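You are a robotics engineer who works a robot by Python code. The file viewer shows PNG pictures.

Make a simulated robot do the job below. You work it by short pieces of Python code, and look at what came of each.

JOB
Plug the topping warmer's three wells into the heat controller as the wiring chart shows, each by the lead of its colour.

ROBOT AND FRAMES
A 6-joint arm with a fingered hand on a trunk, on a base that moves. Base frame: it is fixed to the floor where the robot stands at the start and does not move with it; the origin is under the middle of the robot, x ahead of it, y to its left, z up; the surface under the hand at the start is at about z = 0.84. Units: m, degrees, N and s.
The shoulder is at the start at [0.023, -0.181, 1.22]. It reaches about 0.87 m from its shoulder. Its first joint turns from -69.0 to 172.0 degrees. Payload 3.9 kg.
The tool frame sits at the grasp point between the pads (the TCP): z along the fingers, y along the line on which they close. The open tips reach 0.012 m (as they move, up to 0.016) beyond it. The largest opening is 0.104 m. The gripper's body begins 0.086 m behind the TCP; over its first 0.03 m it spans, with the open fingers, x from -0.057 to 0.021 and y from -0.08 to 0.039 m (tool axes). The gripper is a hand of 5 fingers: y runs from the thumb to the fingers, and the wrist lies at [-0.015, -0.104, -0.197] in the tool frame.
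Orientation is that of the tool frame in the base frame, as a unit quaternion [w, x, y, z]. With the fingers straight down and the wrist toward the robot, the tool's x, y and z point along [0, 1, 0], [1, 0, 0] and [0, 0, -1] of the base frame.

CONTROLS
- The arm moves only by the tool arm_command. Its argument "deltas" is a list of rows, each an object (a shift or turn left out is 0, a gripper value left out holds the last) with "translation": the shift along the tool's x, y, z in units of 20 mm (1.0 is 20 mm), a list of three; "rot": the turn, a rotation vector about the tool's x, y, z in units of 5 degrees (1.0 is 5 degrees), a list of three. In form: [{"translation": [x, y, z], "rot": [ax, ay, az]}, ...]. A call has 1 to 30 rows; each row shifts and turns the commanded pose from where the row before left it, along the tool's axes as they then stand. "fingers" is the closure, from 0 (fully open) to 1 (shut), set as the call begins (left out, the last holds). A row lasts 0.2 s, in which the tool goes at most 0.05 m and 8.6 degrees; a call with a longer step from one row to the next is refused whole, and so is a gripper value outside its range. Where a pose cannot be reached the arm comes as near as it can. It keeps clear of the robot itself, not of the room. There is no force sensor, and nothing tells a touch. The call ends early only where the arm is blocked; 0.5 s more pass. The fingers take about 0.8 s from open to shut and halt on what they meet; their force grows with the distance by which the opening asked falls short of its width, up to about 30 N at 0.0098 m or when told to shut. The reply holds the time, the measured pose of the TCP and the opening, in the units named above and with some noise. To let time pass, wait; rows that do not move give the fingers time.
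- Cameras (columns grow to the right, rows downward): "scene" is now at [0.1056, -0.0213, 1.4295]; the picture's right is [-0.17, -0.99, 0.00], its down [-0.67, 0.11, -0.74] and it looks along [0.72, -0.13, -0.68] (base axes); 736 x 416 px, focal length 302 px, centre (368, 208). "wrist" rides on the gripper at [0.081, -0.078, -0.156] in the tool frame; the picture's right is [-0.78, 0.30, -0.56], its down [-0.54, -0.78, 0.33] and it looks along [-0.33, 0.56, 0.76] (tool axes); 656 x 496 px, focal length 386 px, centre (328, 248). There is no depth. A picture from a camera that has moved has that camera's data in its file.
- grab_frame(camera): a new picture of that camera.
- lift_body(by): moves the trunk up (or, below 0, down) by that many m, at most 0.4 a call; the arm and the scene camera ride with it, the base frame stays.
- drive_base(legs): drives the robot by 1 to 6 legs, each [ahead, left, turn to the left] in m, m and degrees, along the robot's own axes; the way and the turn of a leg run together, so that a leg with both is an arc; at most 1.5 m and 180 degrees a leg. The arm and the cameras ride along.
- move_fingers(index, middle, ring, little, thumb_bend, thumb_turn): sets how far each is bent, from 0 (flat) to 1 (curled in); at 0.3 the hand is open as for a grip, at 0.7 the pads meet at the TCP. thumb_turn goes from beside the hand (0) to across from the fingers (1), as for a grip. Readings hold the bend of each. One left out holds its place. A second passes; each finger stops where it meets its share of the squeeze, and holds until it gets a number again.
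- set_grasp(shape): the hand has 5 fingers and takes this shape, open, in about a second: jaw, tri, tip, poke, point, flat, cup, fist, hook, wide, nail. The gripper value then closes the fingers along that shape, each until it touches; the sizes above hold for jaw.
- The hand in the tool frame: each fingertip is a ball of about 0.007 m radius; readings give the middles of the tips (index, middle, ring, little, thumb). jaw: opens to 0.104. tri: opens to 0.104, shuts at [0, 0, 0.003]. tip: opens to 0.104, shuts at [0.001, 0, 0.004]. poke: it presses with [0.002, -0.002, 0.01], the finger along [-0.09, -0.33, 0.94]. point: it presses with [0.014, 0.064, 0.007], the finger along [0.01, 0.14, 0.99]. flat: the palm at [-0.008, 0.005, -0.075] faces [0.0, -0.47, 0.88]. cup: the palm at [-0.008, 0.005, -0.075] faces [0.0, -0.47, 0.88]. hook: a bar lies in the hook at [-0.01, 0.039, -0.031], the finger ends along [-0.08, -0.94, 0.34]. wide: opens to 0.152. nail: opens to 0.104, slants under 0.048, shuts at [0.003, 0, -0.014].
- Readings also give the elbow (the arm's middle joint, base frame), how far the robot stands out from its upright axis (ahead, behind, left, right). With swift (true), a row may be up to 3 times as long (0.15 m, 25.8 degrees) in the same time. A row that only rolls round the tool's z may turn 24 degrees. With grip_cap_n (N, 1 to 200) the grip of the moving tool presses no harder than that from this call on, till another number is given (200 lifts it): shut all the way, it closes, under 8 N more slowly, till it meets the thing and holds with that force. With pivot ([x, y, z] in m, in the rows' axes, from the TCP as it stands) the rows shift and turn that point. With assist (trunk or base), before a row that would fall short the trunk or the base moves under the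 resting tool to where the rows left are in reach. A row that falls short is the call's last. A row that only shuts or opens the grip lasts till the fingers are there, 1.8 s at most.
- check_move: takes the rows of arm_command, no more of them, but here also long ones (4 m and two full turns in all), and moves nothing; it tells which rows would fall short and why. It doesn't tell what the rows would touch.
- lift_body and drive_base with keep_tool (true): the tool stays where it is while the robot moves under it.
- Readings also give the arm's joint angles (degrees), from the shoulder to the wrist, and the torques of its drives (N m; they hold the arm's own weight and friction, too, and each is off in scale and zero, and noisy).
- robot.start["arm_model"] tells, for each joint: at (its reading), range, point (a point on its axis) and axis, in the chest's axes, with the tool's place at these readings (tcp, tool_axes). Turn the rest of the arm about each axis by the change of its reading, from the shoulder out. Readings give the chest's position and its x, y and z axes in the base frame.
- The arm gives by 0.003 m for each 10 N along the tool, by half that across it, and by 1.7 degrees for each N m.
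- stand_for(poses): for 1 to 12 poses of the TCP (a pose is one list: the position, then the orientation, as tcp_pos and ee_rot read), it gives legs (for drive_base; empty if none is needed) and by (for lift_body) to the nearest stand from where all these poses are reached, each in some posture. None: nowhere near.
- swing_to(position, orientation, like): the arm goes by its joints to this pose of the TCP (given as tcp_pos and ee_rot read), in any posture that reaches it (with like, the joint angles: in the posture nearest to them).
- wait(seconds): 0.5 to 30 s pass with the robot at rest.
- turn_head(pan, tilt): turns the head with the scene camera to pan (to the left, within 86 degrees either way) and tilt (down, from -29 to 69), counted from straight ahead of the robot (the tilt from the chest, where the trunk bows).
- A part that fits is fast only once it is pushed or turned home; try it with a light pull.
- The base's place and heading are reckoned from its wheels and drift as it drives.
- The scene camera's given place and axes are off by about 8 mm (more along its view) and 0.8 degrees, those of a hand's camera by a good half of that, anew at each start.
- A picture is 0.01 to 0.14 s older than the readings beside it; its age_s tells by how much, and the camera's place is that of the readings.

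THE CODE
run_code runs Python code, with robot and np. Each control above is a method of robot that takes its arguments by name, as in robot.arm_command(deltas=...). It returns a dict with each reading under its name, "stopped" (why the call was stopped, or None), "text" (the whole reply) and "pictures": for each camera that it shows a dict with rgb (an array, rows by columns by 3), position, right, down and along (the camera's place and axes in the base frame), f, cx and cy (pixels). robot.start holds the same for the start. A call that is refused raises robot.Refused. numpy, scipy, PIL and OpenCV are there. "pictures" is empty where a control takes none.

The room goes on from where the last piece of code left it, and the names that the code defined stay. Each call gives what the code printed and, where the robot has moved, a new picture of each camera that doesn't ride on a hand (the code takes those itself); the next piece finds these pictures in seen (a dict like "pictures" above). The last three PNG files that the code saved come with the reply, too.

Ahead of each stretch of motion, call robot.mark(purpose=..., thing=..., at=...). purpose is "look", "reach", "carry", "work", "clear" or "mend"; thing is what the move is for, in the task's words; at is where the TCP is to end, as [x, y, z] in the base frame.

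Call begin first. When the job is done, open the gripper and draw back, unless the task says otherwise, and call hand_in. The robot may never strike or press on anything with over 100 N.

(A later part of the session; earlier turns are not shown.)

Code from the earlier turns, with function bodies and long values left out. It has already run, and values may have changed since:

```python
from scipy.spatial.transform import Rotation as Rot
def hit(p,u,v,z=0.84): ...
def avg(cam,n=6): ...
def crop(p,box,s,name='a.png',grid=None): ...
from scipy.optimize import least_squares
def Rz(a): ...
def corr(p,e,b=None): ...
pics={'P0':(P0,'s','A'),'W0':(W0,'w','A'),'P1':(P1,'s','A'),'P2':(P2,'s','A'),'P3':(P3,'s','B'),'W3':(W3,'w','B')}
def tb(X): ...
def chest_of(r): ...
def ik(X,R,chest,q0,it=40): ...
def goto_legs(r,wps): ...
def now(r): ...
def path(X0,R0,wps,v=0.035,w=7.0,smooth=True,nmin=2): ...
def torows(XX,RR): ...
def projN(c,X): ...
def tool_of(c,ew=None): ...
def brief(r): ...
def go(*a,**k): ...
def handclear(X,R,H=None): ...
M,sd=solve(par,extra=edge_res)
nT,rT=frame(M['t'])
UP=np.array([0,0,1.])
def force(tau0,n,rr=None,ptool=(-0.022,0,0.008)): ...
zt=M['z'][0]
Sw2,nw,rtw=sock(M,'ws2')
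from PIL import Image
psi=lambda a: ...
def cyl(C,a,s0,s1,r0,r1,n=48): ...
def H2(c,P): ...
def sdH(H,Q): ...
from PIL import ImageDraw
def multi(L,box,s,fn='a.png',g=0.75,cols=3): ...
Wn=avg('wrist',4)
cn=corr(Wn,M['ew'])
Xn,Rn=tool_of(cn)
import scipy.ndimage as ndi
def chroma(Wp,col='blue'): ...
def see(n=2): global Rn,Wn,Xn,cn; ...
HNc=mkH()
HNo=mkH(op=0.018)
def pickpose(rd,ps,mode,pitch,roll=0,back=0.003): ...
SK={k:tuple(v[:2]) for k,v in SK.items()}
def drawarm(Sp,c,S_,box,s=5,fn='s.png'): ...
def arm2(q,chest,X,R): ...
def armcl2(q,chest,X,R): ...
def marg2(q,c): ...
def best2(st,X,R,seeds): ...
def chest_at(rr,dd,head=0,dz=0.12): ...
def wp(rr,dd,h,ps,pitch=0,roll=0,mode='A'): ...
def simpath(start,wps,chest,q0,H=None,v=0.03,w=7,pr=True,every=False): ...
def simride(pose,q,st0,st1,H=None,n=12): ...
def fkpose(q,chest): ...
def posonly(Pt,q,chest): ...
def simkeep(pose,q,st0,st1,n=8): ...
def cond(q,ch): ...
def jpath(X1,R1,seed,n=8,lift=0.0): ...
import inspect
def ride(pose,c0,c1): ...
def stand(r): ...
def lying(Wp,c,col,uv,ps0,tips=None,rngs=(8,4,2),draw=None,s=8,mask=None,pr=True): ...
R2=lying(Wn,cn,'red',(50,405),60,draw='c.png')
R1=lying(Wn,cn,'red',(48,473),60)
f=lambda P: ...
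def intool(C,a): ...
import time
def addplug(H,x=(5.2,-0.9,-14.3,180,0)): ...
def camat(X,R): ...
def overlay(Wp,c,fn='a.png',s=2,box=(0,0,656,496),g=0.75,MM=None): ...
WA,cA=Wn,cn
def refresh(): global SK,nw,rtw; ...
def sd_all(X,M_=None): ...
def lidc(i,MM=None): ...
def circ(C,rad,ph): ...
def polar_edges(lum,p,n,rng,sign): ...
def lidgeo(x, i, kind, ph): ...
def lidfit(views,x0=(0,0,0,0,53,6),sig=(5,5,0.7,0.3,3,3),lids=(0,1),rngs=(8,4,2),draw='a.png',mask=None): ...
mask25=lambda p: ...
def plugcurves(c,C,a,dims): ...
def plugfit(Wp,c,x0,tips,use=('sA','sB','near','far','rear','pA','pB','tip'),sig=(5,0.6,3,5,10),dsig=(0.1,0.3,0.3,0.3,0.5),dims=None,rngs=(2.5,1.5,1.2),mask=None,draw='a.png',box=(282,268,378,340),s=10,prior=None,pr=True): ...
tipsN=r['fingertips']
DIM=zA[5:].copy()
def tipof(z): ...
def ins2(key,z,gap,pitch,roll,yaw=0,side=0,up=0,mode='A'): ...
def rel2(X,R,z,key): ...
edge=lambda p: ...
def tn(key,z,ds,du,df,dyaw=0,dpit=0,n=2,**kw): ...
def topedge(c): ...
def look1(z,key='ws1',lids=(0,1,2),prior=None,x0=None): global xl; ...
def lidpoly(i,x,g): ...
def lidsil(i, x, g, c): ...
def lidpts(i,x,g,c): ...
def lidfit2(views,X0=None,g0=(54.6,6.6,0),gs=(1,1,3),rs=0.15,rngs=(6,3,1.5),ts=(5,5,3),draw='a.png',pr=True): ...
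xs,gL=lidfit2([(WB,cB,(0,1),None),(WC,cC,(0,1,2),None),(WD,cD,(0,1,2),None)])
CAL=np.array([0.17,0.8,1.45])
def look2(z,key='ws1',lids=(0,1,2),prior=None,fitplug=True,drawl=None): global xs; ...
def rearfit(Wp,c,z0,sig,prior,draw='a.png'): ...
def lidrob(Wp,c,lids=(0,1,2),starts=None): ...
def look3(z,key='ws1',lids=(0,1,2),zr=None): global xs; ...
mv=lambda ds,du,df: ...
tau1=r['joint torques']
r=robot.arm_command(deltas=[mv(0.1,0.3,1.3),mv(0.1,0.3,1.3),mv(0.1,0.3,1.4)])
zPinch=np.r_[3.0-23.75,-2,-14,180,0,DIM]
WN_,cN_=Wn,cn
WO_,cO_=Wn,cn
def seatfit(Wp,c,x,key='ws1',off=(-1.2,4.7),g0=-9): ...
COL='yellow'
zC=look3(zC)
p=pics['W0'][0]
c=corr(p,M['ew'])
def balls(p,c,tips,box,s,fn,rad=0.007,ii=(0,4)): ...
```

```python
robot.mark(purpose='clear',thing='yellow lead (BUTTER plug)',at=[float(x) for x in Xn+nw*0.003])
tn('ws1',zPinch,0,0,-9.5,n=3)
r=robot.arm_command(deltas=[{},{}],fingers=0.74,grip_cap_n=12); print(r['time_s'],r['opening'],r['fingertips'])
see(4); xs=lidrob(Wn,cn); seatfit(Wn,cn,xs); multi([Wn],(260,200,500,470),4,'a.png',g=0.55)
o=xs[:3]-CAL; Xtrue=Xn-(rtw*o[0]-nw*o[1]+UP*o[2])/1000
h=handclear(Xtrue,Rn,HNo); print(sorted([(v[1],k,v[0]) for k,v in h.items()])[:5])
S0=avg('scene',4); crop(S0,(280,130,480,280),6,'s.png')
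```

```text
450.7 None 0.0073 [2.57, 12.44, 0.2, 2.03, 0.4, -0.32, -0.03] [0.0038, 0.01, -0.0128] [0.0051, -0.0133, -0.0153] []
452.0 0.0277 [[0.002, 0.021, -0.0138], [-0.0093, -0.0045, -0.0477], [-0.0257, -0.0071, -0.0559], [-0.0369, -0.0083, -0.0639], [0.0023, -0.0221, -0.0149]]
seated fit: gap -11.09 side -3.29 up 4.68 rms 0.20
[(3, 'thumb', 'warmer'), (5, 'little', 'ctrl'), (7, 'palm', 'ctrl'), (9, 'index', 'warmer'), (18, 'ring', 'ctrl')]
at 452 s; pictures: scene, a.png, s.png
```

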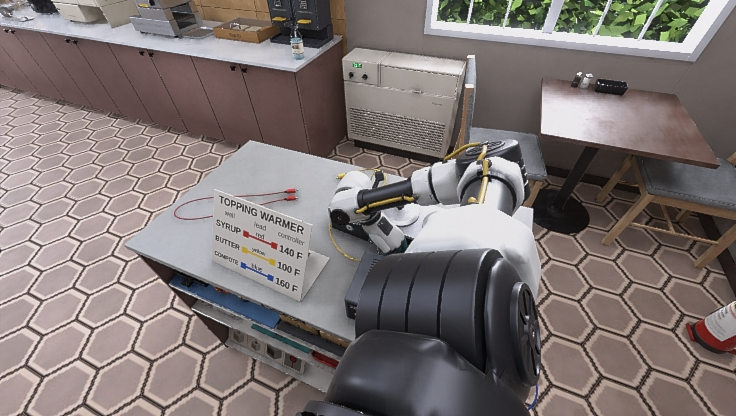

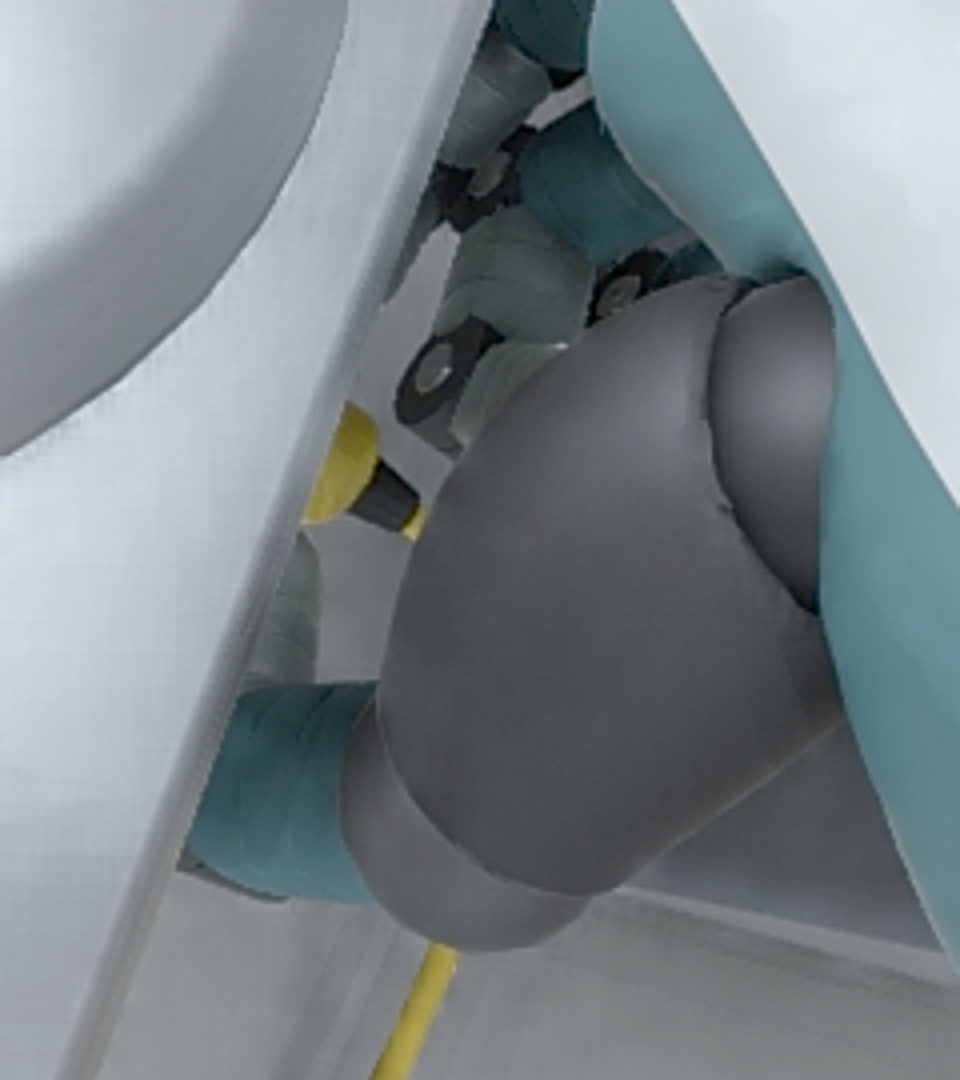

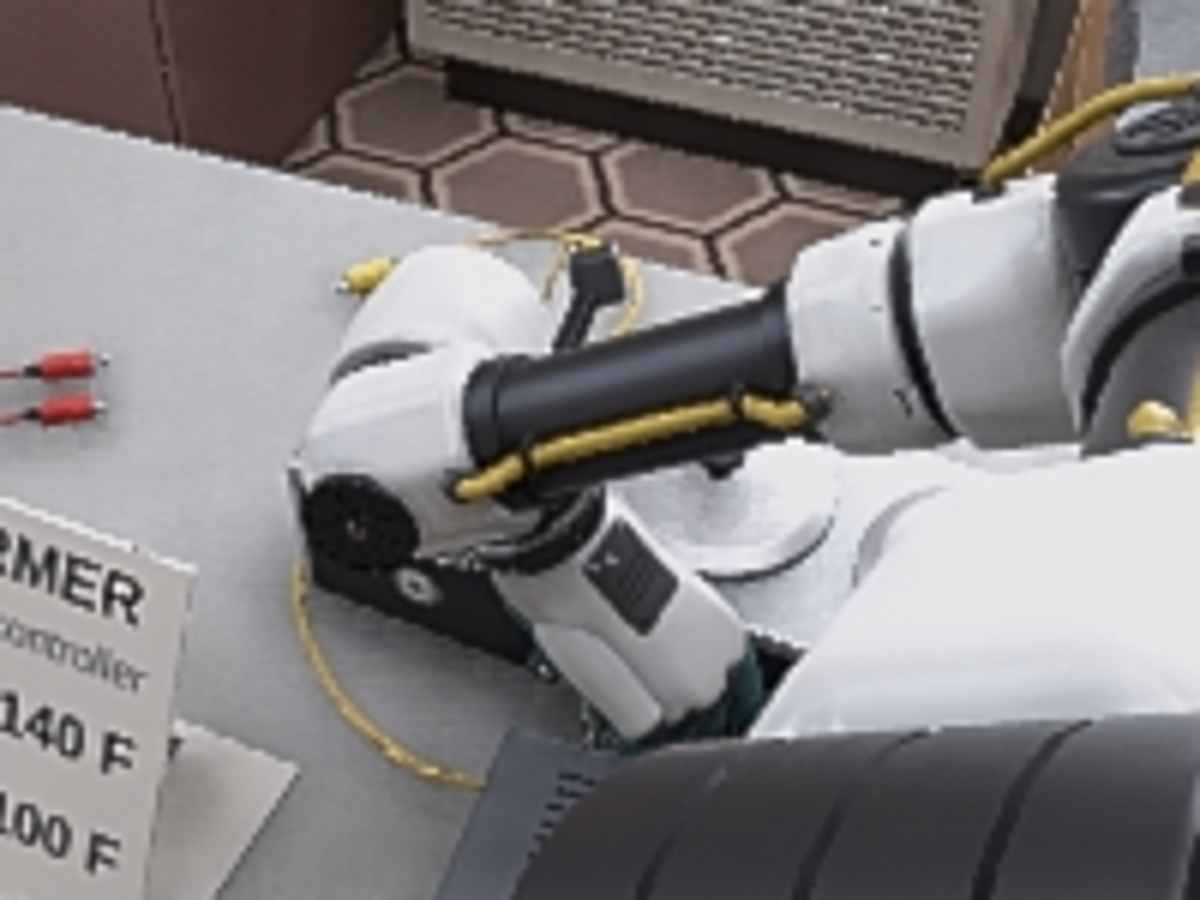

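```python
cS=corr(S0,M['es']); f6=lambda x,y:(280+x/6,130+y/6)
pa=hit(cS,*f6(340,290),zt+0.007); pb=hit(cS,*f6(392,265),zt+0.007); print(tb(pa),tb(pb),psi(pa-pb))
print([tb(hit(cS,*f6(*u),zt+0.007)).round(3) for u in[(65,408),(68,364)]], 'cord',[tb(hit(cS,*f6(*u),zt+0.003)).round(3) for u in[(480,242),(560,235),(635,280),(620,335),(300,560),(330,690),(480,785)]])
y2=(-0.093,0.507); ps2=-130
res=[]
for sr in (0.05,0.1,0.15,0.2,0.25,0.3):
  for hd in (70,80,90,100):
    for pit in (12,20,28):
      for roll in (0,-6):
        X,R=pickpose(y2,ps2,'A',pit,roll); b=best2((sr,-0.31,hd),X,R,[[5,50,0,45,17,-48,40]])
        if b: res.append((b[0],sr,hd,pit,roll,b[1].round().astype(int),b[2],min((v[1],k) for k,v in handclear(X,R,HNo).items() if v[0]!='table' or k not in('index','thumb'))))
for pit in (12,20,28):
    for t in sorted([t for t in res if t[3]==pit],key=lambda t:-t[0])[:5]: print(np.round(t[0],1),*t[1:])
```

```text
[-0.1     0.4951] [-0.0812  0.5277] -149.96878944498712
[array([-0.198,  0.347]), array([-0.216,  0.379])] cord [array([-0.043,  0.572]), array([0.001, 0.596]), array([0.059, 0.573]), array([0.068, 0.523]), array([-0.024,  0.298]), array([0.029, 0.228]), array([0.118, 0.205])]
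at 452 s; pictures: none, as the robot has not moved
```

```python
y2=(-0.091,0.510); ps2=-148
res=[]; t0=time.time()
for dz in (0.12,0.06,0.0):
 for sr in (0.05,0.1,0.15,0.2,0.25,0.3):
  for hd in (60,70,80,90,100):
    for pit in (0,6,12,20):
        X,R=pickpose(y2,ps2,'A',pit,0); ch=chest_at(sr,-0.31,hd,dz)
        if np.linalg.norm(X+R@np.array([-0.015,-0.104,-0.197])-(ch[0]+ch[1]@np.array([0.039,-0.1766,0])))>0.71: continue
        q,e,_=ik(X,R,ch,[5,50,0,45,17,-48,30],40)
        if e<1:
            c=armcl2(q,ch,X,R); res.append((marg2(q,c[0]),dz,sr,hd,pit,q.round().astype(int),c))
for pit in (0,6,12,20):
    X,R=pickpose(y2,ps2,'A',pit,0); print('pitch',pit,sorted([(v[1],k,v[0]) for k,v in handclear(X,R,HNo).items() if v[0]!='table' or k not in('index','thumb')])[:3])
    for t in sorted([t for t in res if t[4]==pit],key=lambda t:-t[0])[:6]: print(np.round(t[0],1),*t[1:])
print(time.time()-t0)
```

```text
pitch 0 [(23, 'middle', 'table'), (28, 'ring', 'table'), (36, 'little', 'table')]
1.2 0.0 0.05 70 0 [ 33  59   0  39  69 -56 -36] (0.025, 'chart', 'elbow')
1.2 0.0 0.1 80 0 [ 14  68   0  42  85 -48 -30] (0.053, 'warmer', 'j7')
0.5 0.0 0.15 90 0 [ -2  75   0  36 105 -42 -33] (0.053, 'warmer', 'j7')
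0.3 0.0 0.05 80 0 [ -8  77   0  46 110 -40 -35] (0.053, 'warmer', 'j7')
-0.3 0.0 0.15 100 0 [-24  78   0  19 142 -44 -52] (0.053, 'warmer', 'j7')
-0.3 0.0 0.1 90 0 [-29  83   0  37 141 -36 -46] (0.053, 'warmer', 'j7')
pitch 6 [(21, 'middle', 'table'), (24, 'ring', 'table'), (31, 'little', 'table')]
0.3 0.0 0.05 80 6 [ 22  70   0  25  94 -57 -47] (0.043, 'chart', 'elbow')
pitch 12 [(19, 'middle', 'table'), (21, 'ring', 'table'), (26, 'little', 'table')]
pitch 20 [(16, 'ring', 'table'), (17, 'middle', 'table'), (19, 'little', 'table')]
2.9729437828063965
at 452 s; pictures: none, as the robot has not moved
```

```python
zN=np.r_[4.5,-1,-12.5,180,-2,DIM]
res=[]; t0=time.time()
for dz in (0.12,0.0):
 for sr in (0.35,0.42,0.5,0.58,0.66):
  for sd_ in (-0.31,-0.38):
   for hd in (85,95,105,115,125):
    ch=chest_at(sr,sd_,hd,dz)
    for roll in (-20,-10,0):
        X,R=ins2('cs0',zN,0.003,-2,roll); q,e,_=ik(X,R,ch,[-5,55,0,95,50,-100,-140],40)
        if e>1: continue
        X3,R3=ins2('cs0',zN,-0.012,4,roll); q3,e3,_=ik(X3,R3,ch,q,40); q2,e2,_=ik(X+UP*0.03,R,ch,q,40)
        if e3>1 or e2>1: continue
        c=min(armcl2(q,ch,X,R),armcl2(q3,ch,X3,R3)); res.append((min(marg2(q,c[0]),marg2(q3,c[0]),marg2(q2,c[0])),dz,sr,sd_,hd,roll,q.round().astype(int),c))
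for dz in (0.12,0.0):
    for t in sorted([t for t in res if t[1]==dz],key=lambda t:-t[0])[:8]: print(np.round(t[0],1),*t[1:])
for roll in (-20,-10,0): print(roll,sorted([(v[1],k,v[0]) for k,v in handclear(*ins2('cs0',zN,-0.012,4,roll),HNc).items()])[:4])
print(time.time()-t0)
```

```text
1.0 0.12 0.66 -0.38 115 -20 [ -13   61    0   89   69  -92 -160] (0.072, 'ctrl', 'j7')
1.0 0.12 0.58 -0.38 105 -20 [ -11   53    0  101   60 -101 -159] (0.072, 'ctrl', 'j7')
0.8 0.12 0.5 -0.31 105 -20 [ -28   55    0  122   59  -95 -142] (0.072, 'ctrl', 'j7')
0.8 0.12 0.66 -0.31 115 -20 [  -7   52    0   96   61 -101 -153] (0.072, 'ctrl', 'j7')
0.8 0.12 0.58 -0.31 115 -10 [ -20   60    0  105   73  -99 -145] (0.067, 'ctrl', 'j7')
0.3 0.12 0.35 -0.38 85 -20 [ -32   50    0  127   49 -100 -160] (0.072, 'ctrl', 'j7')
0.2 0.12 0.66 -0.38 125 0 [ -11   62    0   71   78 -106 -166] (0.065, 'ctrl', 'j7')
-0.1 0.12 0.66 -0.38 115 -10 [   2   52    0   77   60 -110 -167] (0.067, 'ctrl', 'j7')
-20 [(0, 'thumb', 'ctrl'), (3, 'palm', 'ctrl'), (4, 'index', 'ctrl'), (19, 'middle', 'ctrl')]
-10 [(0, 'thumb', 'ctrl'), (4, 'index', 'ctrl'), (6, 'palm', 'ctrl'), (19, 'middle', 'ctrl')]
0 [(1, 'thumb', 'ctrl'), (4, 'index', 'ctrl'), (9, 'palm', 'ctrl'), (19, 'middle', 'ctrl')]
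4.252581596374512
at 452 s; pictures: none, as the robot has not moved
```

```python
stA=(0.1,-0.31,80); stC=(0.58,-0.31,113)
def feas(P,ch,seed):
    q,e,_=ik(*P,ch,seed,40)
    if e>1: return None
    c=armcl2(q,ch,*P); return marg2(q,c[0]),q.round().astype(int),c
t0=time.time(); res=[]
for stB in ((0.3,-0.31,90),(0.35,-0.31,92)):
 for rr in (-0.15,-0.19,-0.23):
  for dd in (0.38,0.42,0.46):
   for ps in (-130,-150,-170):
    for roll in (0,-12):
     P=wp(rr,dd,0.055,ps,0,roll)
     a=feas(P,chest_at(*stA,0),[14,68,0,42,85,-48,-30]); b=a and feas(P,chest_at(*stA),a[1]); c=b and feas(P,chest_at(*stB),[30,42,0,45,35,-60,0])
     if c: res.append((min(a[0],b[0],c[0]),stB,(rr,dd,ps,roll),a[1],b[1],c[1],min(a[2],b[2],c[2])))
for t in sorted(res,key=lambda t:-t[0])[:8]: print(np.round(t[0],1),*t[1:])
res=[]
for stB in ((0.3,-0.31,90),(0.35,-0.31,92)):
 for rr,dd in ((0.05,0.22),(0.08,0.2),(0.1,0.16),(0.11,0.12),(0.11,0.06)):
  for ps in (-220,-240,-260,-280):
   for roll in (0,-12):
     P=wp(rr,dd,0.11,ps,0,roll)
     a=feas(P,chest_at(*stB),[5,55,0,80,75,-95,-100]); b=a and feas(P,chest_at(*stC),[20,55,0,50,70,-95,-100])
     if b: res.append((min(a[0],b[0]),stB,(rr,dd,ps,roll),a[1],b[1],min(a[2],b[2]),min((v[1],k,v[0]) for k,v in handclear(*P,HNc).items())))
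for t in sorted(res,key=lambda t:-t[0])[:8]: print(np.round(t[0],1),*t[1:])
print(time.time()-t0)
```

```text
2.684746026992798
at 452 s; pictures: none, as the robot has not moved
```

```python
def show(P,ch,seed):
    q,e,_=ik(*P,ch,seed,60); return (q.round().astype(int).tolist(),armcl2(q,ch,*P)[0]) if e<1 else 'x%.0f'%e
for a in [(-0.15,0.42,-150,0),(-0.19,0.42,-150,0),(-0.19,0.38,-150,0),(-0.15,0.38,-130,0),(-0.17,0.36,-130,0),(-0.19,0.36,-150,0),(-0.15,0.40,-120,0)]:
    P=wp(a[0],a[1],0.055,a[2],0,a[3]); print(a,show(P,chest_at(*stA,0),[14,68,0,42,85,-48,-30]),show(P,chest_at(*stA),[-10,60,0,70,30,-40,50]),show(P,chest_at(0.3,-0.31,90),[30,42,0,45,35,-60,0]))
for a in [(0.0,0.23,-250,-12),(0.05,0.22,-220,-12),(0.05,0.22,-260,0),(0.08,0.2,-280,0),(0.06,0.2,-300,0),(0.1,0.16,-300,0),(0.11,0.06,-300,0)]:
    P=wp(a[0],a[1],0.11,a[2],0,a[3]); print(a,[show(P,chest_at(*st),[10,55,0,70,70,-95,-100]) for st in ((0.35,-0.31,92),(0.42,-0.31,98),(0.5,-0.31,105),stC)])
```

```text
(-0.15, 0.42, -150, 0) x35 ([-3, 60, 0, 65, 65, -38, -3], 0.092) x28
(-0.19, 0.42, -150, 0) ([-11, 80, 0, 79, 74, -38, 14], 0.11) ([10, 53, 0, 58, 58, -44, -7], 0.071) x52
(-0.19, 0.38, -150, 0) x35 ([-2, 55, 0, 72, 52, -42, 8], 0.067) x19
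(-0.15, 0.38, -130, 0) x69 ([-15, 58, 0, 81, 32, -42, 49], 0.066) ([27, 43, 0, 43, 21, -46, 28], 0.032)
(-0.17, 0.36, -130, 0) x67 ([-11, 55, 0, 83, 28, -46, 49], 0.047) ([29, 40, 0, 43, 17, -47, 30], 0.021)
(-0.19, 0.36, -150, 0) x81 ([-6, 56, 0, 78, 48, -41, 15], 0.063) ([48, 40, 0, 17, 36, -38, -15], 0.068)
(-0.15, 0.4, -120, 0) x48 ([-9, 55, 0, 77, 27, -48, 54], 0.058) ([38, 40, 0, 27, 11, -42, 35], 0.037)
(0.0, 0.23, -250, -12) [([0, 67, 0, 80, 92, -81, -80], 0.114), ([11, 62, 0, 66, 85, -87, -84], 0.114), ([38, 55, 0, 34, 66, -92, -98], 0.114), 'x58']
(0.05, 0.22, -220, -12) ['x31', 'x19', ([-35, 92, 0, 74, 128, -42, -61], 0.108), ([-8, 75, 0, 57, 104, -61, -58], 0.108)]
(0.05, 0.22, -260, 0) [([-13, 77, 0, 76, 118, -78, -101], 0.097), ([-1, 70, 0, 65, 109, -86, -100], 0.097), ([23, 62, 0, 40, 90, -97, -107], 0.097), 'x43']
(0.08, 0.2, -280, 0) [([-17, 78, 0, 83, 117, -84, -113], 0.106), ([-5, 71, 0, 72, 108, -93, -111], 0.106), ([13, 64, 0, 53, 94, -103, -116], 0.106), 'x50']
(0.06, 0.2, -300, 0) [([4, 62, 0, 79, 92, -110, -123], 0.091), ([15, 58, 0, 64, 84, -115, -127], 0.091), 'x3', 'x40']
(0.1, 0.16, -300, 0) [([-20, 79, 0, 95, 112, -87, -119], 0.061), ([-9, 72, 0, 85, 105, -96, -118], 0.061), ([4, 65, 0, 69, 97, -105, -121], 0.061), ([27, 59, 0, 39, 76, -113, -134], 0.061)]
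(0.11, 0.06, -300, 0) [([-27, 83, 0, 114, 111, -74, -105], 0.035), ([-17, 74, 0, 105, 107, -84, -103], 0.035), ([-7, 68, 0, 92, 104, -92, -104], 0.035), ([1, 66, 0, 76, 101, -98, -109], 0.035)]
at 452 s; pictures: none, as the robot has not moved
```

```python
stA=(0.11,-0.31,78); chA0=chest_at(*stA,0); chN=chest_of(r); stN=stand(r)
Xk,Rk=pickpose(y2,ps2,'A',0,0); print('pick',show((Xk,Rk),chA0,[14,68,0,42,85,-48,-30]))
for up_,dl in ((0.02,0),(0.035,0),(0.035,0.015)): print(up_,dl,show((Xk+UP*up_-rT*dl,Rk),chA0,[14,68,0,42,85,-48,-30]))
PH=(Xk+UP*0.03-rT*0.005,Rk); PT=ride((PH[0],PH[1]),chA0,chN); print('travel',tb(PT[0]),PT[0][2]-zt,psi(PT[1][:,0]),show(PT,chN,[14,68,0,42,85,-48,-30]))
print(min((v[1],k,v[0]) for k,v in handclear(*PT,HNo).items()))
qT=ik(*PT,chN,[14,68,0,42,85,-48,-30],60)[0]
simride(PT,qT,stN,stA,H=HNo)
```

```text
pick ([27, 63, 0, 37, 74, -52, -32], 0.048)
0.02 0 ([21, 66, 0, 44, 76, -53, -27], 0.066)
0.035 0 ([18, 68, 0, 47, 78, -53, -25], 0.079)
0.035 0.015 ([25, 65, 0, 44, 72, -55, -26], 0.061)
travel [-0.0237  0.4507] 0.16336076321268878 -160.70752803680904 ([21, 67, 0, 45, 76, -54, -26], 0.171)
(75, 'thumb', 'warmer')
ride arm (0.164, 'chart', 'elbow', np.float64(1.0)) hand (75, 'thumb', 'warmer', np.float64(0.0)) end [-0.096  0.514]
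at 452 s; pictures: none, as the robot has not moved
```

```python
X0,R0=Xn,Rn
Rl=Rz(-4)@R0
Wc=[(X0+UP*0.02+nw*0.002,R0),(X0+UP*0.04-rtw*0.035+nw*0.006,Rl),wp(0.07,0.24,.12,-325,0,-10),wp(0.0,0.27,.155,-270,0,-8),wp(-0.035,0.35,.17,-210,0,-3),PT]
p3,q3=simpath((X0,R0),Wc,chN,np.array(r['joint angles'],float),H=HNo,v=0.03,w=8,every=True)
go(Wc,v=0.03,w=8,dry=True,start=(X0,R0))
```

```text
0 [0.178 0.247] 0.027 [ -30   71    0   97   72  -91 -167] (0.057, 'chart', 'bracket') (3, 'thumb', 'warmer') 0.0
1 [0.179 0.245] 0.04 [ -37   79    0  100   80  -83 -164] (0.067, 'chart', 'bracket') (5, 'little', 'ctrl') 0.0
2 [0.17  0.244] 0.056 [ -42   89    0  100   89  -76 -162] (0.073, 'chart', 'bracket') (9, 'thumb', 'warmer') 0.5
3 [0.14  0.243] 0.069 [ -21   71    0   96   76  -99 -162] (0.07, 'chart', 'bracket') (11, 'thumb', 'warmer') 0.0
4 [0.113 0.241] 0.083 [ -10   66    0   92   75 -107 -158] (0.079, 'chart', 'j7') (13, 'thumb', 'warmer') 0.0
5 [0.088 0.239] 0.096 [  -1   62    0   88   74 -113 -153] (0.088, 'chart', 'j7') (22, 'thumb', 'warmer') 0.1
6 [0.068 0.239] 0.106 [   6   60    0   84   73 -115 -147] (0.1, 'chart', 'j7') (29, 'thumb', 'warmer') 3.0
7 [0.054 0.241] 0.114 [  11   58    0   79   73 -115 -142] (0.111, 'chart', 'j7') (34, 'thumb', 'warmer') 10.8
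8 [0.042 0.244] 0.12 [  16   56    0   75   73 -115 -137] (0.122, 'chart', 'j7') (39, 'thumb', 'warmer') 14.5
9 [0.03  0.248] 0.126 [  20   55    0   70   72 -115 -131] (0.133, 'chart', 'j7') (44, 'thumb', 'warmer') 13.9
10 [0.02  0.252] 0.131 [  24   55    0   66   72 -115 -126] (0.143, 'chart', 'j7') (49, 'thumb', 'warmer') 9.5
11 [0.011 0.257] 0.135 [  27   55    0   62   72 -115 -121] (0.147, 'chart', 'fore') (53, 'thumb', 'warmer') 2.1
12 [0.003 0.264] 0.139 [  29   55    0   59   72 -113 -116] (0.15, 'chart', 'fore') (56, 'thumb', 'warmer') 0.0
13 [-0.002  0.271] 0.142 [  31   55    0   55   72 -111 -111] (0.155, 'chart', 'fore') (58, 'thumb', 'lids') 0.0
14 [-0.007  0.279] 0.144 [  33   56    0   53   73 -108 -106] (0.157, 'lids', 'j7') (59, 'thumb', 'lids') 0.0
15 [-0.012  0.288] 0.147 [  34   56    0   50   74 -105 -102] (0.157, 'lids', 'j7') (57, 'thumb', 'lids') 0.0
16 [-0.016  0.298] 0.149 [  35   57    0   47   75 -102  -97] (0.157, 'lids', 'j7') (56, 'thumb', 'lids') 0.0
17 [-0.021  0.308] 0.151 [ 36  58   0  45  75 -98 -92] (0.158, 'lids', 'j7') (56, 'thumb', 'lids') 0.0
18 [-0.025  0.319] 0.153 [ 37  58   0  43  75 -95 -88] (0.159, 'lids', 'j7') (56, 'thumb', 'lids') 0.0
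19 [-0.029  0.331] 0.154 [ 38  59   0  41  75 -91 -83] (0.16, 'lids', 'j7') (58, 'thumb', 'lids') 0.0
20 [-0.033  0.343] 0.156 [ 39  59   0  39  75 -87 -77] (0.161, 'lids', 'j7') (60, 'thumb', 'lids') 0.0
21 [-0.036  0.355] 0.157 [ 38  60   0  38  75 -83 -72] (0.162, 'lids', 'j7') (63, 'thumb', 'lids') 0.0
22 [-0.038  0.368] 0.158 [ 35  61   0  40  77 -78 -65] (0.163, 'lids', 'j7') (66, 'thumb', 'lids') 0.0
23 [-0.038  0.382] 0.16 [ 32  63   0  42  79 -73 -58] (0.164, 'lids', 'j7') (69, 'thumb', 'lids') 0.0
24 [-0.036  0.397] 0.161 [ 28  64   0  44  80 -68 -50] (0.165, 'lids', 'j7') (73, 'thumb', 'lids') 0.0
25 [-0.033  0.413] 0.162 [ 25  66   0  45  80 -63 -43] (0.166, 'lids', 'j7') (73, 'thumb', 'warmer') 0.1
26 [-0.029  0.43 ] 0.163 [ 23  66   0  46  79 -58 -35] (0.168, 'lids', 'j7') (74, 'thumb', 'warmer') 0.0
27 [-0.026  0.444] 0.163 [ 22  67   0  45  77 -55 -29] (0.17, 'lids', 'j7') (74, 'thumb', 'warmer') 0.0
28 [-0.024  0.451] 0.163 [ 21  67   0  45  76 -54 -26] (0.171, 'lids', 'j7') (75, 'thumb', 'warmer') 0.0
n 29 err 14.5 arm (0.057, 'chart', 'bracket', 0) hand (3, 'thumb', 'warmer', 0) 
 qmin [ -42.   55.    0.   38.   72. -115. -167.] qmax [ 39.  89.   0. 100.  89. -54. -26.] dq 23.0 end [ 21.  67.   0.  45.  76. -54. -26.]
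rows 28 ikerr 14.5 arm (0.058, 'chart', 'wrist', 0) hand (-0.013, 'ctrl', 'little', 2) 
 qmin [ -42.   55.    0.   38.   72. -115. -167.] qmax [ 39.  89.   0. 100.  89. -54. -26.] dqmax 23.0
would fall short: row 2, 8 (row 2: the arm can't take that pose from this posture; short by 0.008 m and 1.0 degrees; another posture of the arm reaches the last pose; with assist the robot looks for a place from which the rows are in reach)
at 452 s; pictures: scene
```

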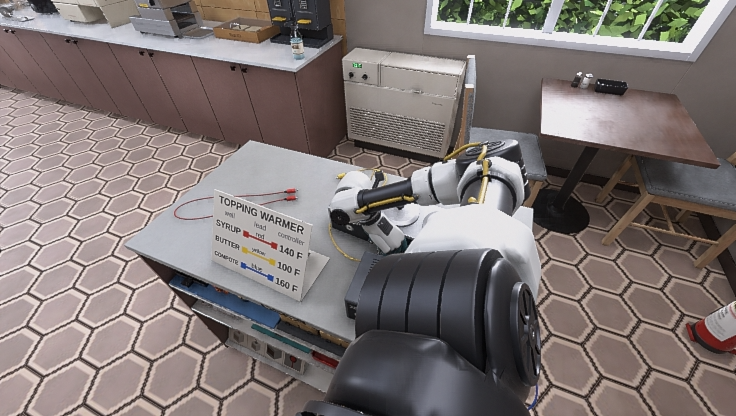

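```python
def gorows(pre,wps,v=0.03,w=8,start=None,dry=False,H=None,every=False,post=(),**kw):
    global r
    X0,R0=start or now(r); XX=[X0]+[p[0] for p in pre]; RR=[R0]+[p[1] for p in pre]
    if wps:
        X1,R1=path(XX[-1],RR[-1],wps,v,w)[:2]; XX+=list(X1[1:]); RR+=list(R1[1:])
    XX+=[p[0] for p in post]; RR+=[p[1] for p in post]
    XX=np.array(XX); RR=np.array(RR); rows=torows(XX,RR); ch=chest_of(r); q=np.array(r['joint angles'],float); Q=[]; ac=(9,); hc=(999,); err=0
    for i,(X,R) in enumerate(zip(XX,RR)):
        q,e,_=ik(X,R,ch,q,60); Q.append(q); err=max(err,e); a=armcl2(q,ch,X,R); ac=min(ac,a+(i,)); h=min((v_[1],k,v_[0],i) for k,v_ in handclear(X,R,HNc if H is None else H).items()); hc=min(hc,h)
        if every: print(i,tb(X).round(3),round(X[2]-zt,3),'%d'%psi(R[:,0]),q.round().astype(int),a,h[:3],round(e,1))
    Q=np.array(Q); print('n',len(rows),'err %.1f'%err,'arm',ac,'hand',hc,'\n qmin',Q.min(0).round(),'qmax',Q.max(0).round(),'dq',np.abs(np.diff(Q,axis=0)).max().round())
    t=robot.check_move(deltas=rows[:30])['text'].split('\n')[0]
    if dry or 'would fall short' in t:
        print(t)
        if not dry: raise RuntimeError('not in reach, nothing moved')
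        return
    for i in range(0,len(rows),30):
        r=robot.arm_command(deltas=rows[i:i+30],**kw)
        if r['stopped'] or 'out of reach' in r['text']: break
    brief(r); X,R=now(r); print(' err mm',((X-XX[-1])*1000).round(1),'deg',np.degrees(Rot.from_matrix(R@RR[-1].T).as_rotvec()).round(2))
    if r['stopped'] or 'out of reach' in r['text']: raise RuntimeError('move ended short')
off=lambda l,u,b,yw=0:(X0-rtw*l/1000+UP*u/1000+nw*b/1000,Rz(yw)@R0)
pre=[off(0,6,0.5),off(1.5,13,1),off(6,19,2),off(16,24,3,-1),off(32,29,5,-3)]
Wc=[wp(0.095,0.238,.09,-340,0,-15),wp(0.04,0.245,.12,-295,0,-17),wp(-0.005,0.28,.15,-250,0,-12),wp(-0.035,0.36,.17,-200,0,-4),PT]
gorows(pre,Wc,start=(X0,R0),H=HNo,dry=True,every=True)
```

```text
0 [0.178 0.247] 0.027 5 [ -30   71    0   97   72  -91 -167] (0.057, 'chart', 'bracket') (3, 'thumb', 'warmer') 0.0
1 [0.178 0.246] 0.033 5 [ -33   74    0   98   75  -88 -165] (0.061, 'chart', 'bracket') (5, 'little', 'ctrl') 0.0
2 [0.177 0.246] 0.04 5 [ -35   78    0   99   79  -85 -164] (0.066, 'chart', 'bracket') (6, 'little', 'ctrl') 0.0
3 [0.172 0.245] 0.046 5 [ -35   79    0  100   80  -85 -164] (0.067, 'chart', 'bracket') (6, 'little', 'ctrl') 0.0
4 [0.162 0.245] 0.051 6 [ -30   75    0   99   77  -91 -164] (0.064, 'chart', 'bracket') (8, 'little', 'ctrl') 0.0
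5 [0.146 0.244] 0.056 8 [ -21   69    0   96   73  -99 -165] (0.059, 'chart', 'bracket') (10, 'little', 'ctrl') 0.0
6 [0.133 0.242] 0.061 11 [ -18   68    0   95   73 -100 -163] (0.062, 'chart', 'bracket') (12, 'little', 'ctrl') 0.0
7 [0.109 0.238] 0.07 15 [ -13   66    0   94   73 -102 -160] (0.07, 'chart', 'j7') (16, 'thumb', 'warmer') 0.0
8 [0.089 0.236] 0.078 21 [ -10   66    0   93   75 -101 -155] (0.073, 'chart', 'j7') (18, 'thumb', 'warmer') 0.0
9 [0.076 0.237] 0.085 28 [  -5   64    0   91   75 -104 -149] (0.079, 'chart', 'j7') (18, 'thumb', 'warmer') 0.0
10 [0.065 0.238] 0.09 36 [  -2   63    0   88   75 -105 -143] (0.085, 'chart', 'j7') (19, 'thumb', 'warmer') 0.0
11 [0.056 0.239] 0.095 44 [   1   62    0   86   76 -105 -136] (0.092, 'chart', 'j7') (21, 'thumb', 'warmer') 0.0
12 [0.048 0.242] 0.1 52 [   3   62    0   84   77 -104 -130] (0.099, 'chart', 'j7') (24, 'thumb', 'warmer') 0.0
13 [0.041 0.245] 0.104 59 [   5   61    0   83   78 -103 -124] (0.107, 'chart', 'j7') (27, 'thumb', 'warmer') 0.0
14 [0.033 0.248] 0.109 67 [   8   61    0   80   78 -103 -118] (0.115, 'chart', 'j7') (32, 'thumb', 'warmer') 0.0
15 [0.025 0.253] 0.115 75 [  11   60    0   77   79 -103 -112] (0.126, 'chart', 'j7') (36, 'thumb', 'warmer') 0.0
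16 [0.017 0.258] 0.12 82 [  14   60    0   74   79 -102 -107] (0.137, 'chart', 'j7') (40, 'thumb', 'warmer') 0.0
17 [0.009 0.264] 0.126 90 [  17   59    0   70   78 -101 -102] (0.146, 'lids', 'j7') (45, 'thumb', 'warmer') 0.0
18 [0.001 0.271] 0.131 98 [  20   59    0   67   78 -100  -97] (0.149, 'lids', 'j7') (49, 'thumb', 'lids') 0.0
19 [-0.004  0.279] 0.135 106 [ 22  59   0  64  78 -99 -92] (0.151, 'lids', 'j7') (51, 'index', 'warmer') 0.0
20 [-0.009  0.288] 0.139 113 [ 23  60   0  61  79 -96 -87] (0.152, 'lids', 'j7') (50, 'thumb', 'lids') 0.0
21 [-0.013  0.298] 0.143 121 [ 24  61   0  59  80 -93 -83] (0.153, 'lids', 'j7') (49, 'thumb', 'lids') 0.0
22 [-0.018  0.31 ] 0.146 128 [ 25  61   0  56  81 -90 -78] (0.154, 'lids', 'j7') (49, 'thumb', 'lids') 0.0
23 [-0.022  0.322] 0.15 136 [ 26  62   0  54  81 -87 -74] (0.156, 'lids', 'j7') (51, 'thumb', 'lids') 0.0
24 [-0.027  0.335] 0.152 144 [ 27  62   0  51  80 -84 -69] (0.158, 'lids', 'j7') (54, 'thumb', 'lids') 0.0
25 [-0.031  0.349] 0.155 151 [ 29  62   0  49  79 -81 -64] (0.16, 'lids', 'j7') (58, 'thumb', 'lids') 0.0
26 [-0.035  0.362] 0.157 159 [ 30  62   0  46  78 -77 -60] (0.162, 'lids', 'j7') (62, 'thumb', 'lids') 0.0
27 [-0.037  0.377] 0.159 167 [ 29  63   0  46  79 -73 -54] (0.163, 'lids', 'j7') (67, 'thumb', 'lids') 0.0
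28 [-0.037  0.393] 0.16 174 [ 26  64   0  47  79 -68 -47] (0.165, 'lids', 'j7') (71, 'thumb', 'lids') 0.1
29 [-0.034  0.41 ] 0.161 -177 [ 24  66   0  47  79 -63 -41] (0.166, 'lids', 'j7') (74, 'thumb', 'warmer') 0.0
30 [-0.03   0.428] 0.163 -169 [ 22  66   0  47  78 -58 -34] (0.168, 'lids', 'j7') (74, 'thumb', 'warmer') 0.0
31 [-0.026  0.443] 0.163 -163 [ 21  67   0  46  77 -55 -28] (0.17, 'lids', 'j7') (74, 'thumb', 'warmer') 0.0
32 [-0.024  0.451] 0.163 -160 [ 21  67   0  45  76 -54 -26] (0.171, 'lids', 'j7') (75, 'thumb', 'warmer') 0.0
n 32 err 0.1 arm (0.057, 'chart', 'bracket', 0) hand (3, 'thumb', 'warmer', 0) 
 qmin [ -35.   59.    0.   45.   72. -105. -167.] qmax [ 30.  79.   0. 100.  81. -54. -26.] dq 9.0
every row is in reach
at 452 s; pictures: scene
```

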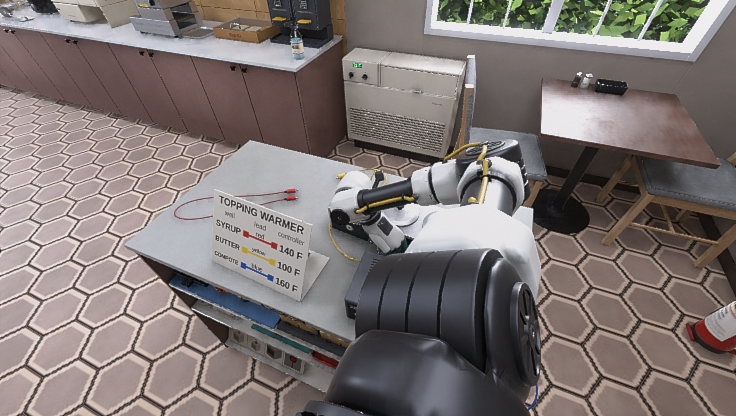

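```python
src=inspect.getsource(path).replace("def path(X0,R0,wps,v=0.035,w=7.0,smooth=True,nmin=2):","def path2(X0,R0,wps,v=0.035,w=7.0,smooth=True,nmin=2,ein=True,eout=True):").replace("np.minimum(np.arange(1,n+1),np.arange(n,0,-1))","np.minimum(np.arange(1,n+1)+(0 if ein else 9),np.arange(n,0,-1)+(0 if eout else 9))").replace("(2 if s[-1]>3 else 0)","((ein+eout) if s[-1]>3 else 0)")
exec(src)
src=inspect.getsource(gorows).replace("path(XX[-1],RR[-1],wps,v,w)","path2(XX[-1],RR[-1],wps,v,w,ein=not len(pre),eout=not len(post))"); src_gorows=src; exec(src)
gorows(pre,Wc,start=(X0,R0),H=HNo,dry=True,w=8.3)
robot.mark(purpose='clear',thing='yellow lead (BUTTER plug)',at=[float(x) for x in PT[0]])
gorows(pre,Wc,start=(X0,R0),H=HNo,w=8.3,fingers=0.74)
see(3); crop(Wn,(0,0,656,496),1.5,'a.png'); S0=avg('scene',4); crop(S0,(260,130,480,290),6,'s.png')
```

```text
n 30 err 0.1 arm (0.057, 'chart', 'bracket', 0) hand (3, 'thumb', 'warmer', 0) 
 qmin [ -35.   59.    0.   45.   72. -105. -167.] qmax [ 30.  79.   0. 100.  81. -54. -26.] dq 9.0
every row is in reach
n 30 err 0.1 arm (0.057, 'chart', 'bracket', 0) hand (3, 'thumb', 'warmer', 0) 
 qmin [ -35.   59.    0.   45.   72. -105. -167.] qmax [ 30.  79.   0. 100.  81. -54. -26.] dq 9.0
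{'stopped': None, 'time_s': 458.6, 'tcp_pos': [0.4767, -0.1985, 1.0047], 'ee_rot': [0.025, 0.956, -0.293, 0.001], 'opening': 0.0273, 'bend': [0.71, 0.93, 0.95, 0.97, 0.5, 1.0], 'joint angles': [19.9, 67.2, 0.0, 47.3, 76.1, -53.1, -24.2], 'joint torques': [6.36, 18.49, 0.18, 2.68, -0.68, 0.75, 0.02], 'chest position': [1.3166, 0.009, 1.3419]}
!! ["joints allow a turn about the tool's z of: [90.0, 0.0]"]
 err mm [-2.1 -6.2 -0.9] deg [-0.1   0.09  0.3 ]
at 459 s; pictures: scene, a.png, s.png
```

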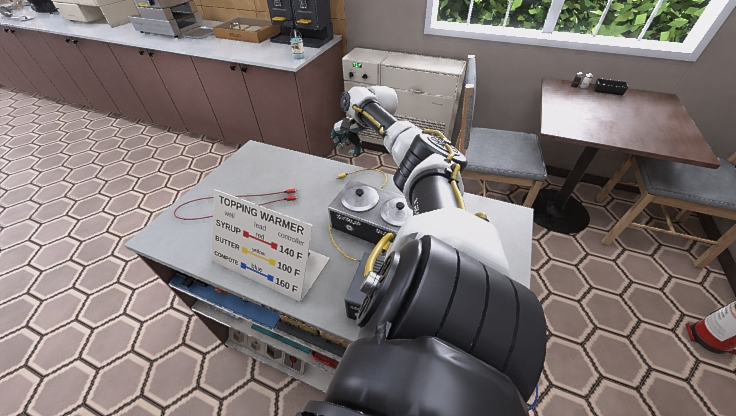

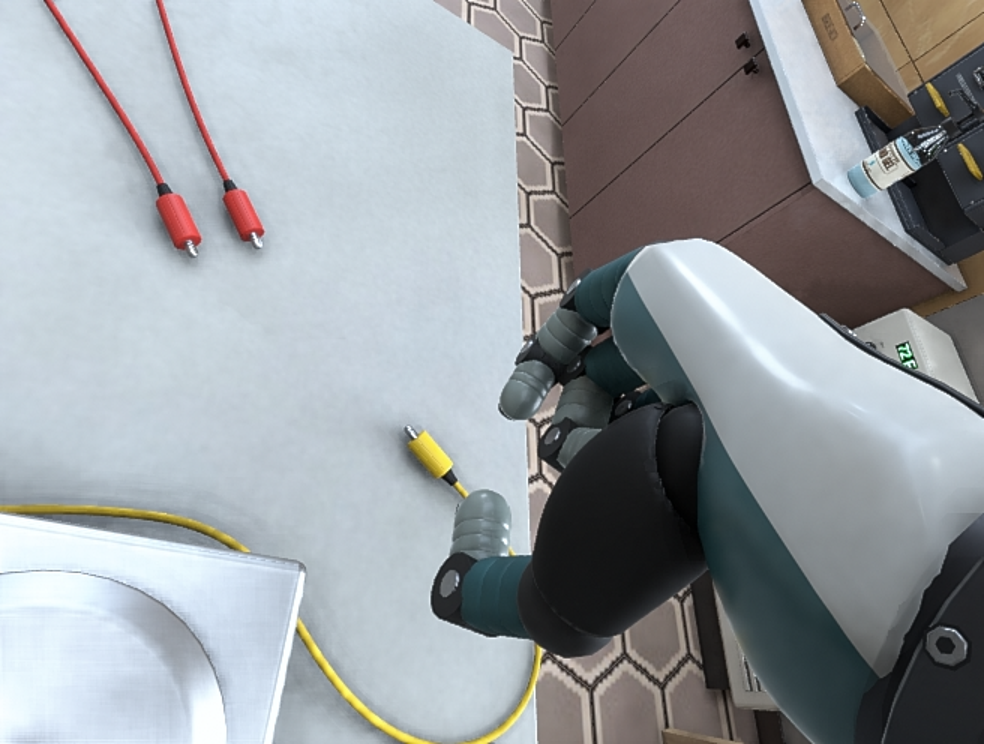

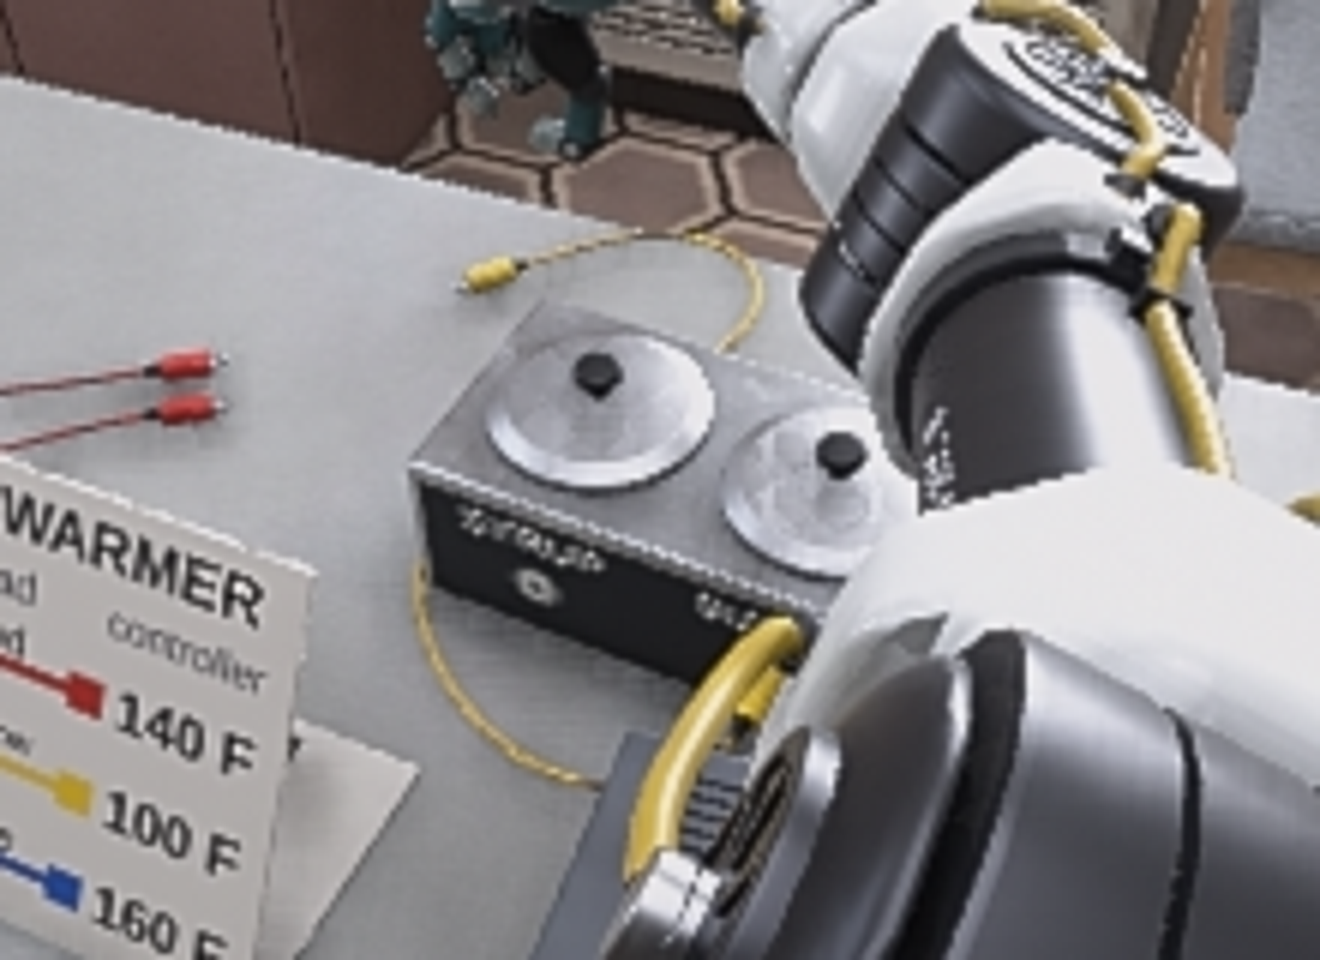

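```python
Y2=lying(Wn,cn,'yellow',(287,303),-140,draw='a.png'); C2,a2=Y2; y2=tuple(tb(C2)); ps2=psi(a2)
u=projN(cn,np.array([R1[0],R2[0]])); R1=lying(Wn,cn,'red',u[0],57); R2=lying(Wn,cn,'red',u[1],57)
res=[]
for dz in (0.12,0.08,0.04,0.0):
 for sr in (0.0,0.04,0.08,0.12,0.16):
  for hd in (60,66,72,78,84,90):
    for pit in (0,4,8,12):
        X,R=pickpose(y2,ps2,'A',pit,0,back=0.003); ch=chest_at(sr,-0.308,hd,dz)
        if np.linalg.norm(X+R@np.array([-0.015,-0.104,-0.197])-(ch[0]+ch[1]@np.array([0.039,-0.1766,0])))>0.71: continue
        q,e,_=ik(X,R,ch,[15,55,0,45,50,-48,0],40)
        if e<1:
            c=armcl2(q,ch,X,R); res.append((marg2(q,c[0]),dz,sr,hd,pit,q.round().astype(int),c))
for pit in (0,4,8,12):
    for dz in (0.12,0.08,0.04,0.0):
        for t in sorted([t for t in res if t[4]==pit and t[1]==dz],key=lambda t:-t[0])[:2]: print(np.round(t[0],1),*t[1:])
```

```text
yellow tb [-0.0898  0.5111] psi -140.3 n 42 rms 0.28
red tb [-0.1957  0.3443] psi 56.8 n 49 rms 0.18
red tb [-0.2166  0.3755] psi 57.1 n 45 rms 0.27
0.8 0.08 0.0 78 0 [  9  65   0  30  96 -41 -42] (0.047, 'warmer', 'j7')
0.7 0.08 0.04 84 0 [  2  67   0  29 104 -38 -41] (0.047, 'warmer', 'j7')
2.0 0.04 0.04 72 0 [ 21  60   0  42  71 -47 -26] (0.045, 'chart', 'elbow')
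1.6 0.04 0.08 78 0 [ 13  64   0  42  77 -43 -22] (0.047, 'warmer', 'j7')
2.1 0.0 0.08 72 0 [ 25  59   0  47  63 -52 -18] (0.044, 'chart', 'elbow')
1.7 0.0 0.12 78 0 [ 19  63   0  47  68 -48 -14] (0.047, 'warmer', 'j7')
1.4 0.04 0.0 72 4 [ 19  63   0  36  85 -49 -36] (0.043, 'chart', 'elbow')
1.3 0.04 0.04 78 4 [  9  67   0  38  94 -44 -32] (0.051, 'warmer', 'j7')
1.8 0.0 0.08 72 4 [ 31  59   0  40  67 -54 -24] (0.037, 'chart', 'elbow')
1.7 0.0 0.12 78 4 [ 25  63   0  40  72 -51 -21] (0.051, 'warmer', 'j7')
1.5 0.0 0.04 72 8 [ 27  63   0  37  80 -55 -30] (0.037, 'chart', 'elbow')
1.2 0.0 0.08 78 8 [ 18  68   0  38  88 -51 -27] (0.055, 'warmer', 'j7')
0.2 0.0 0.0 78 12 [ 15  72   0  24 106 -57 -44] (0.046, 'chart', 'elbow')
0.2 0.0 0.04 78 12 [ 25  68   0  24  93 -57 -40] (0.04, 'chart', 'elbow')
at 459 s; pictures: a.png
```

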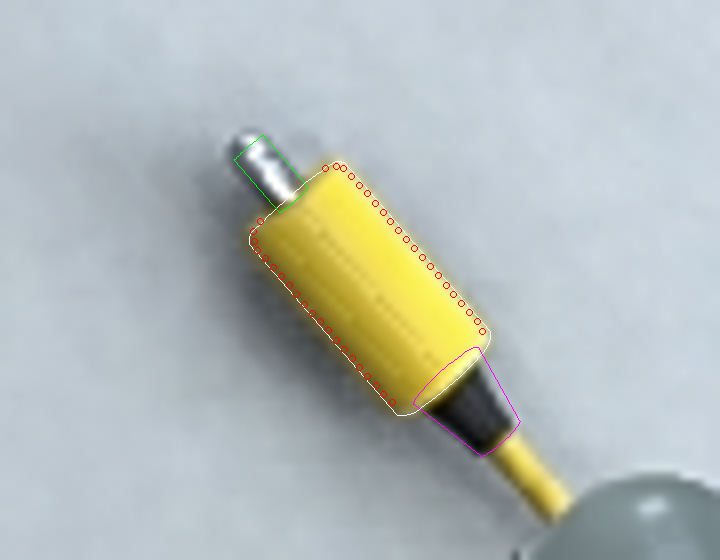

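```python
stN=stand(r); chN=chest_of(r); qN=np.array(r['joint angles'],float)
for stA in ((0.08,-0.308,75),(0.095,-0.308,76),(0.07,-0.308,76),(0.10,-0.308,77)):
    chA0=chest_at(*stA,0); Xk,Rk=pickpose(y2,ps2,'A',8,0)
    P=ride((Xn,Rn),chN,chA0); print(stA,'pick',show((Xk,Rk),chA0,[15,55,0,45,50,-48,0]),'hover',show((Xk+UP*0.03,Rk),chA0,[15,55,0,45,50,-48,0]))
    print('   ride end',tb(P[0]).round(3),round(P[0][2]-zt,3),round(psi(P[1][:,0])),armcl2(qN,chA0,*P),min((v[1],k,v[0]) for k,v in handclear(*P,HNo).items()))
```

```text
(0.08, -0.308, 75) pick ([30, 62, 0, 34, 77, -55, -29], 0.042) hover ([21, 67, 0, 44, 81, -55, -21], 0.069)
   ride end [-0.085  0.526] 0.023 -145 (0.07, 'chart', 'elbow') (27, 'thumb', 'table')
(0.095, -0.308, 76) pick ([33, 62, 0, 32, 74, -55, -29], 0.04) hover ([23, 66, 0, 43, 79, -55, -21], 0.069)
   ride end [-0.084  0.523] 0.023 -146 (0.075, 'chart', 'elbow') (27, 'thumb', 'table')
(0.07, -0.308, 76) pick ([22, 66, 0, 38, 84, -53, -27], 0.05) hover ([13, 71, 0, 46, 89, -51, -21], 0.075)
   ride end [-0.109  0.523] 0.023 -146 (0.058, 'chart', 'elbow') (27, 'thumb', 'table')
(0.1, -0.308, 77) pick ([31, 63, 0, 32, 76, -54, -29], 0.044) hover ([21, 67, 0, 43, 81, -54, -20], 0.073)
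   ride end [-0.094  0.52 ] 0.023 -147 (0.072, 'chart', 'elbow') (27, 'thumb', 'table')
at 459 s; pictures: none, as the robot has not moved
```

```python
stA=(0.082,-0.309,75); Xk,Rk=pickpose(y2,ps2,'A',8,0)
robot.mark(purpose='reach',thing='yellow lead (100 F plug)',at=[float(x) for x in Xk])
legs,cend=goto_legs(r,[stA]); print(legs)
r=robot.drive_base(legs=legs); brief(r); print(stand(r),tb(now(r)[0]),now(r)[0][2]-zt)
r=robot.lift_body(by=-0.118); brief(r); print(r['chest axes'],tb(now(r)[0]),now(r)[0][2]-zt)
see(4); crop(Wn,(0,0,656,496),1.5,'b.png')
Y2=lying(Wn,cn,'yellow',projN(cn,C2[None])[0],-140,tips=r['fingertips'],draw='a.png'); intool(*Y2)
```

```text
[[0.2742907270798855, 0.035175541428740624, -15.667897875445988]]
{'stopped': None, 'time_s': 461.5, 'tcp_pos': [0.3859, -0.2452, 1.0049], 'ee_rot': [0.024, 0.908, -0.418, -0.002], 'opening': 0.0273, 'bend': [0.71, 0.93, 0.95, 0.97, 0.5, 1.0], 'joint angles': [20.1, 67.2, 0.0, 47.1, 76.1, -53.2, -24.5], 'joint torques': [6.84, 19.47, 0.14, 2.43, -0.59, 0.69, 0.0], 'chest position': [1.2498, -0.2709, 1.3415]}
(np.float64(0.071), np.float64(-0.318), np.float64(75.2)) [-0.0989  0.5266] 0.16266736118869218
{'stopped': None, 'time_s': 463.6, 'tcp_pos': [0.3849, -0.2449, 0.8878], 'ee_rot': [0.025, 0.908, -0.418, -0.003], 'opening': 0.0273, 'bend': [0.71, 0.93, 0.95, 0.97, 0.5, 1.0], 'joint angles': [14.2, 71.0, 0.0, 51.4, 82.6, -50.0, -22.0], 'joint torques': [6.45, 19.73, 0.23, 1.69, -0.73, 0.66, 0.02], 'chest position': [1.2448, -0.2823, 1.2236]}
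[[-0.4983, -0.8658, -0.046], [0.8666, -0.499, 0.0049], [-0.0272, -0.0374, 0.9989]] [-0.0988  0.5276] 0.04556736118869231
yellow tb [-0.0883  0.5121] psi -140.0 n 80 rms 0.38
plug in tool [  5.2 -18.5  36. ] yaw 5.6 pit 1.3 TCP z 0.8864
at 464 s; pictures: scene, b.png, a.png
```

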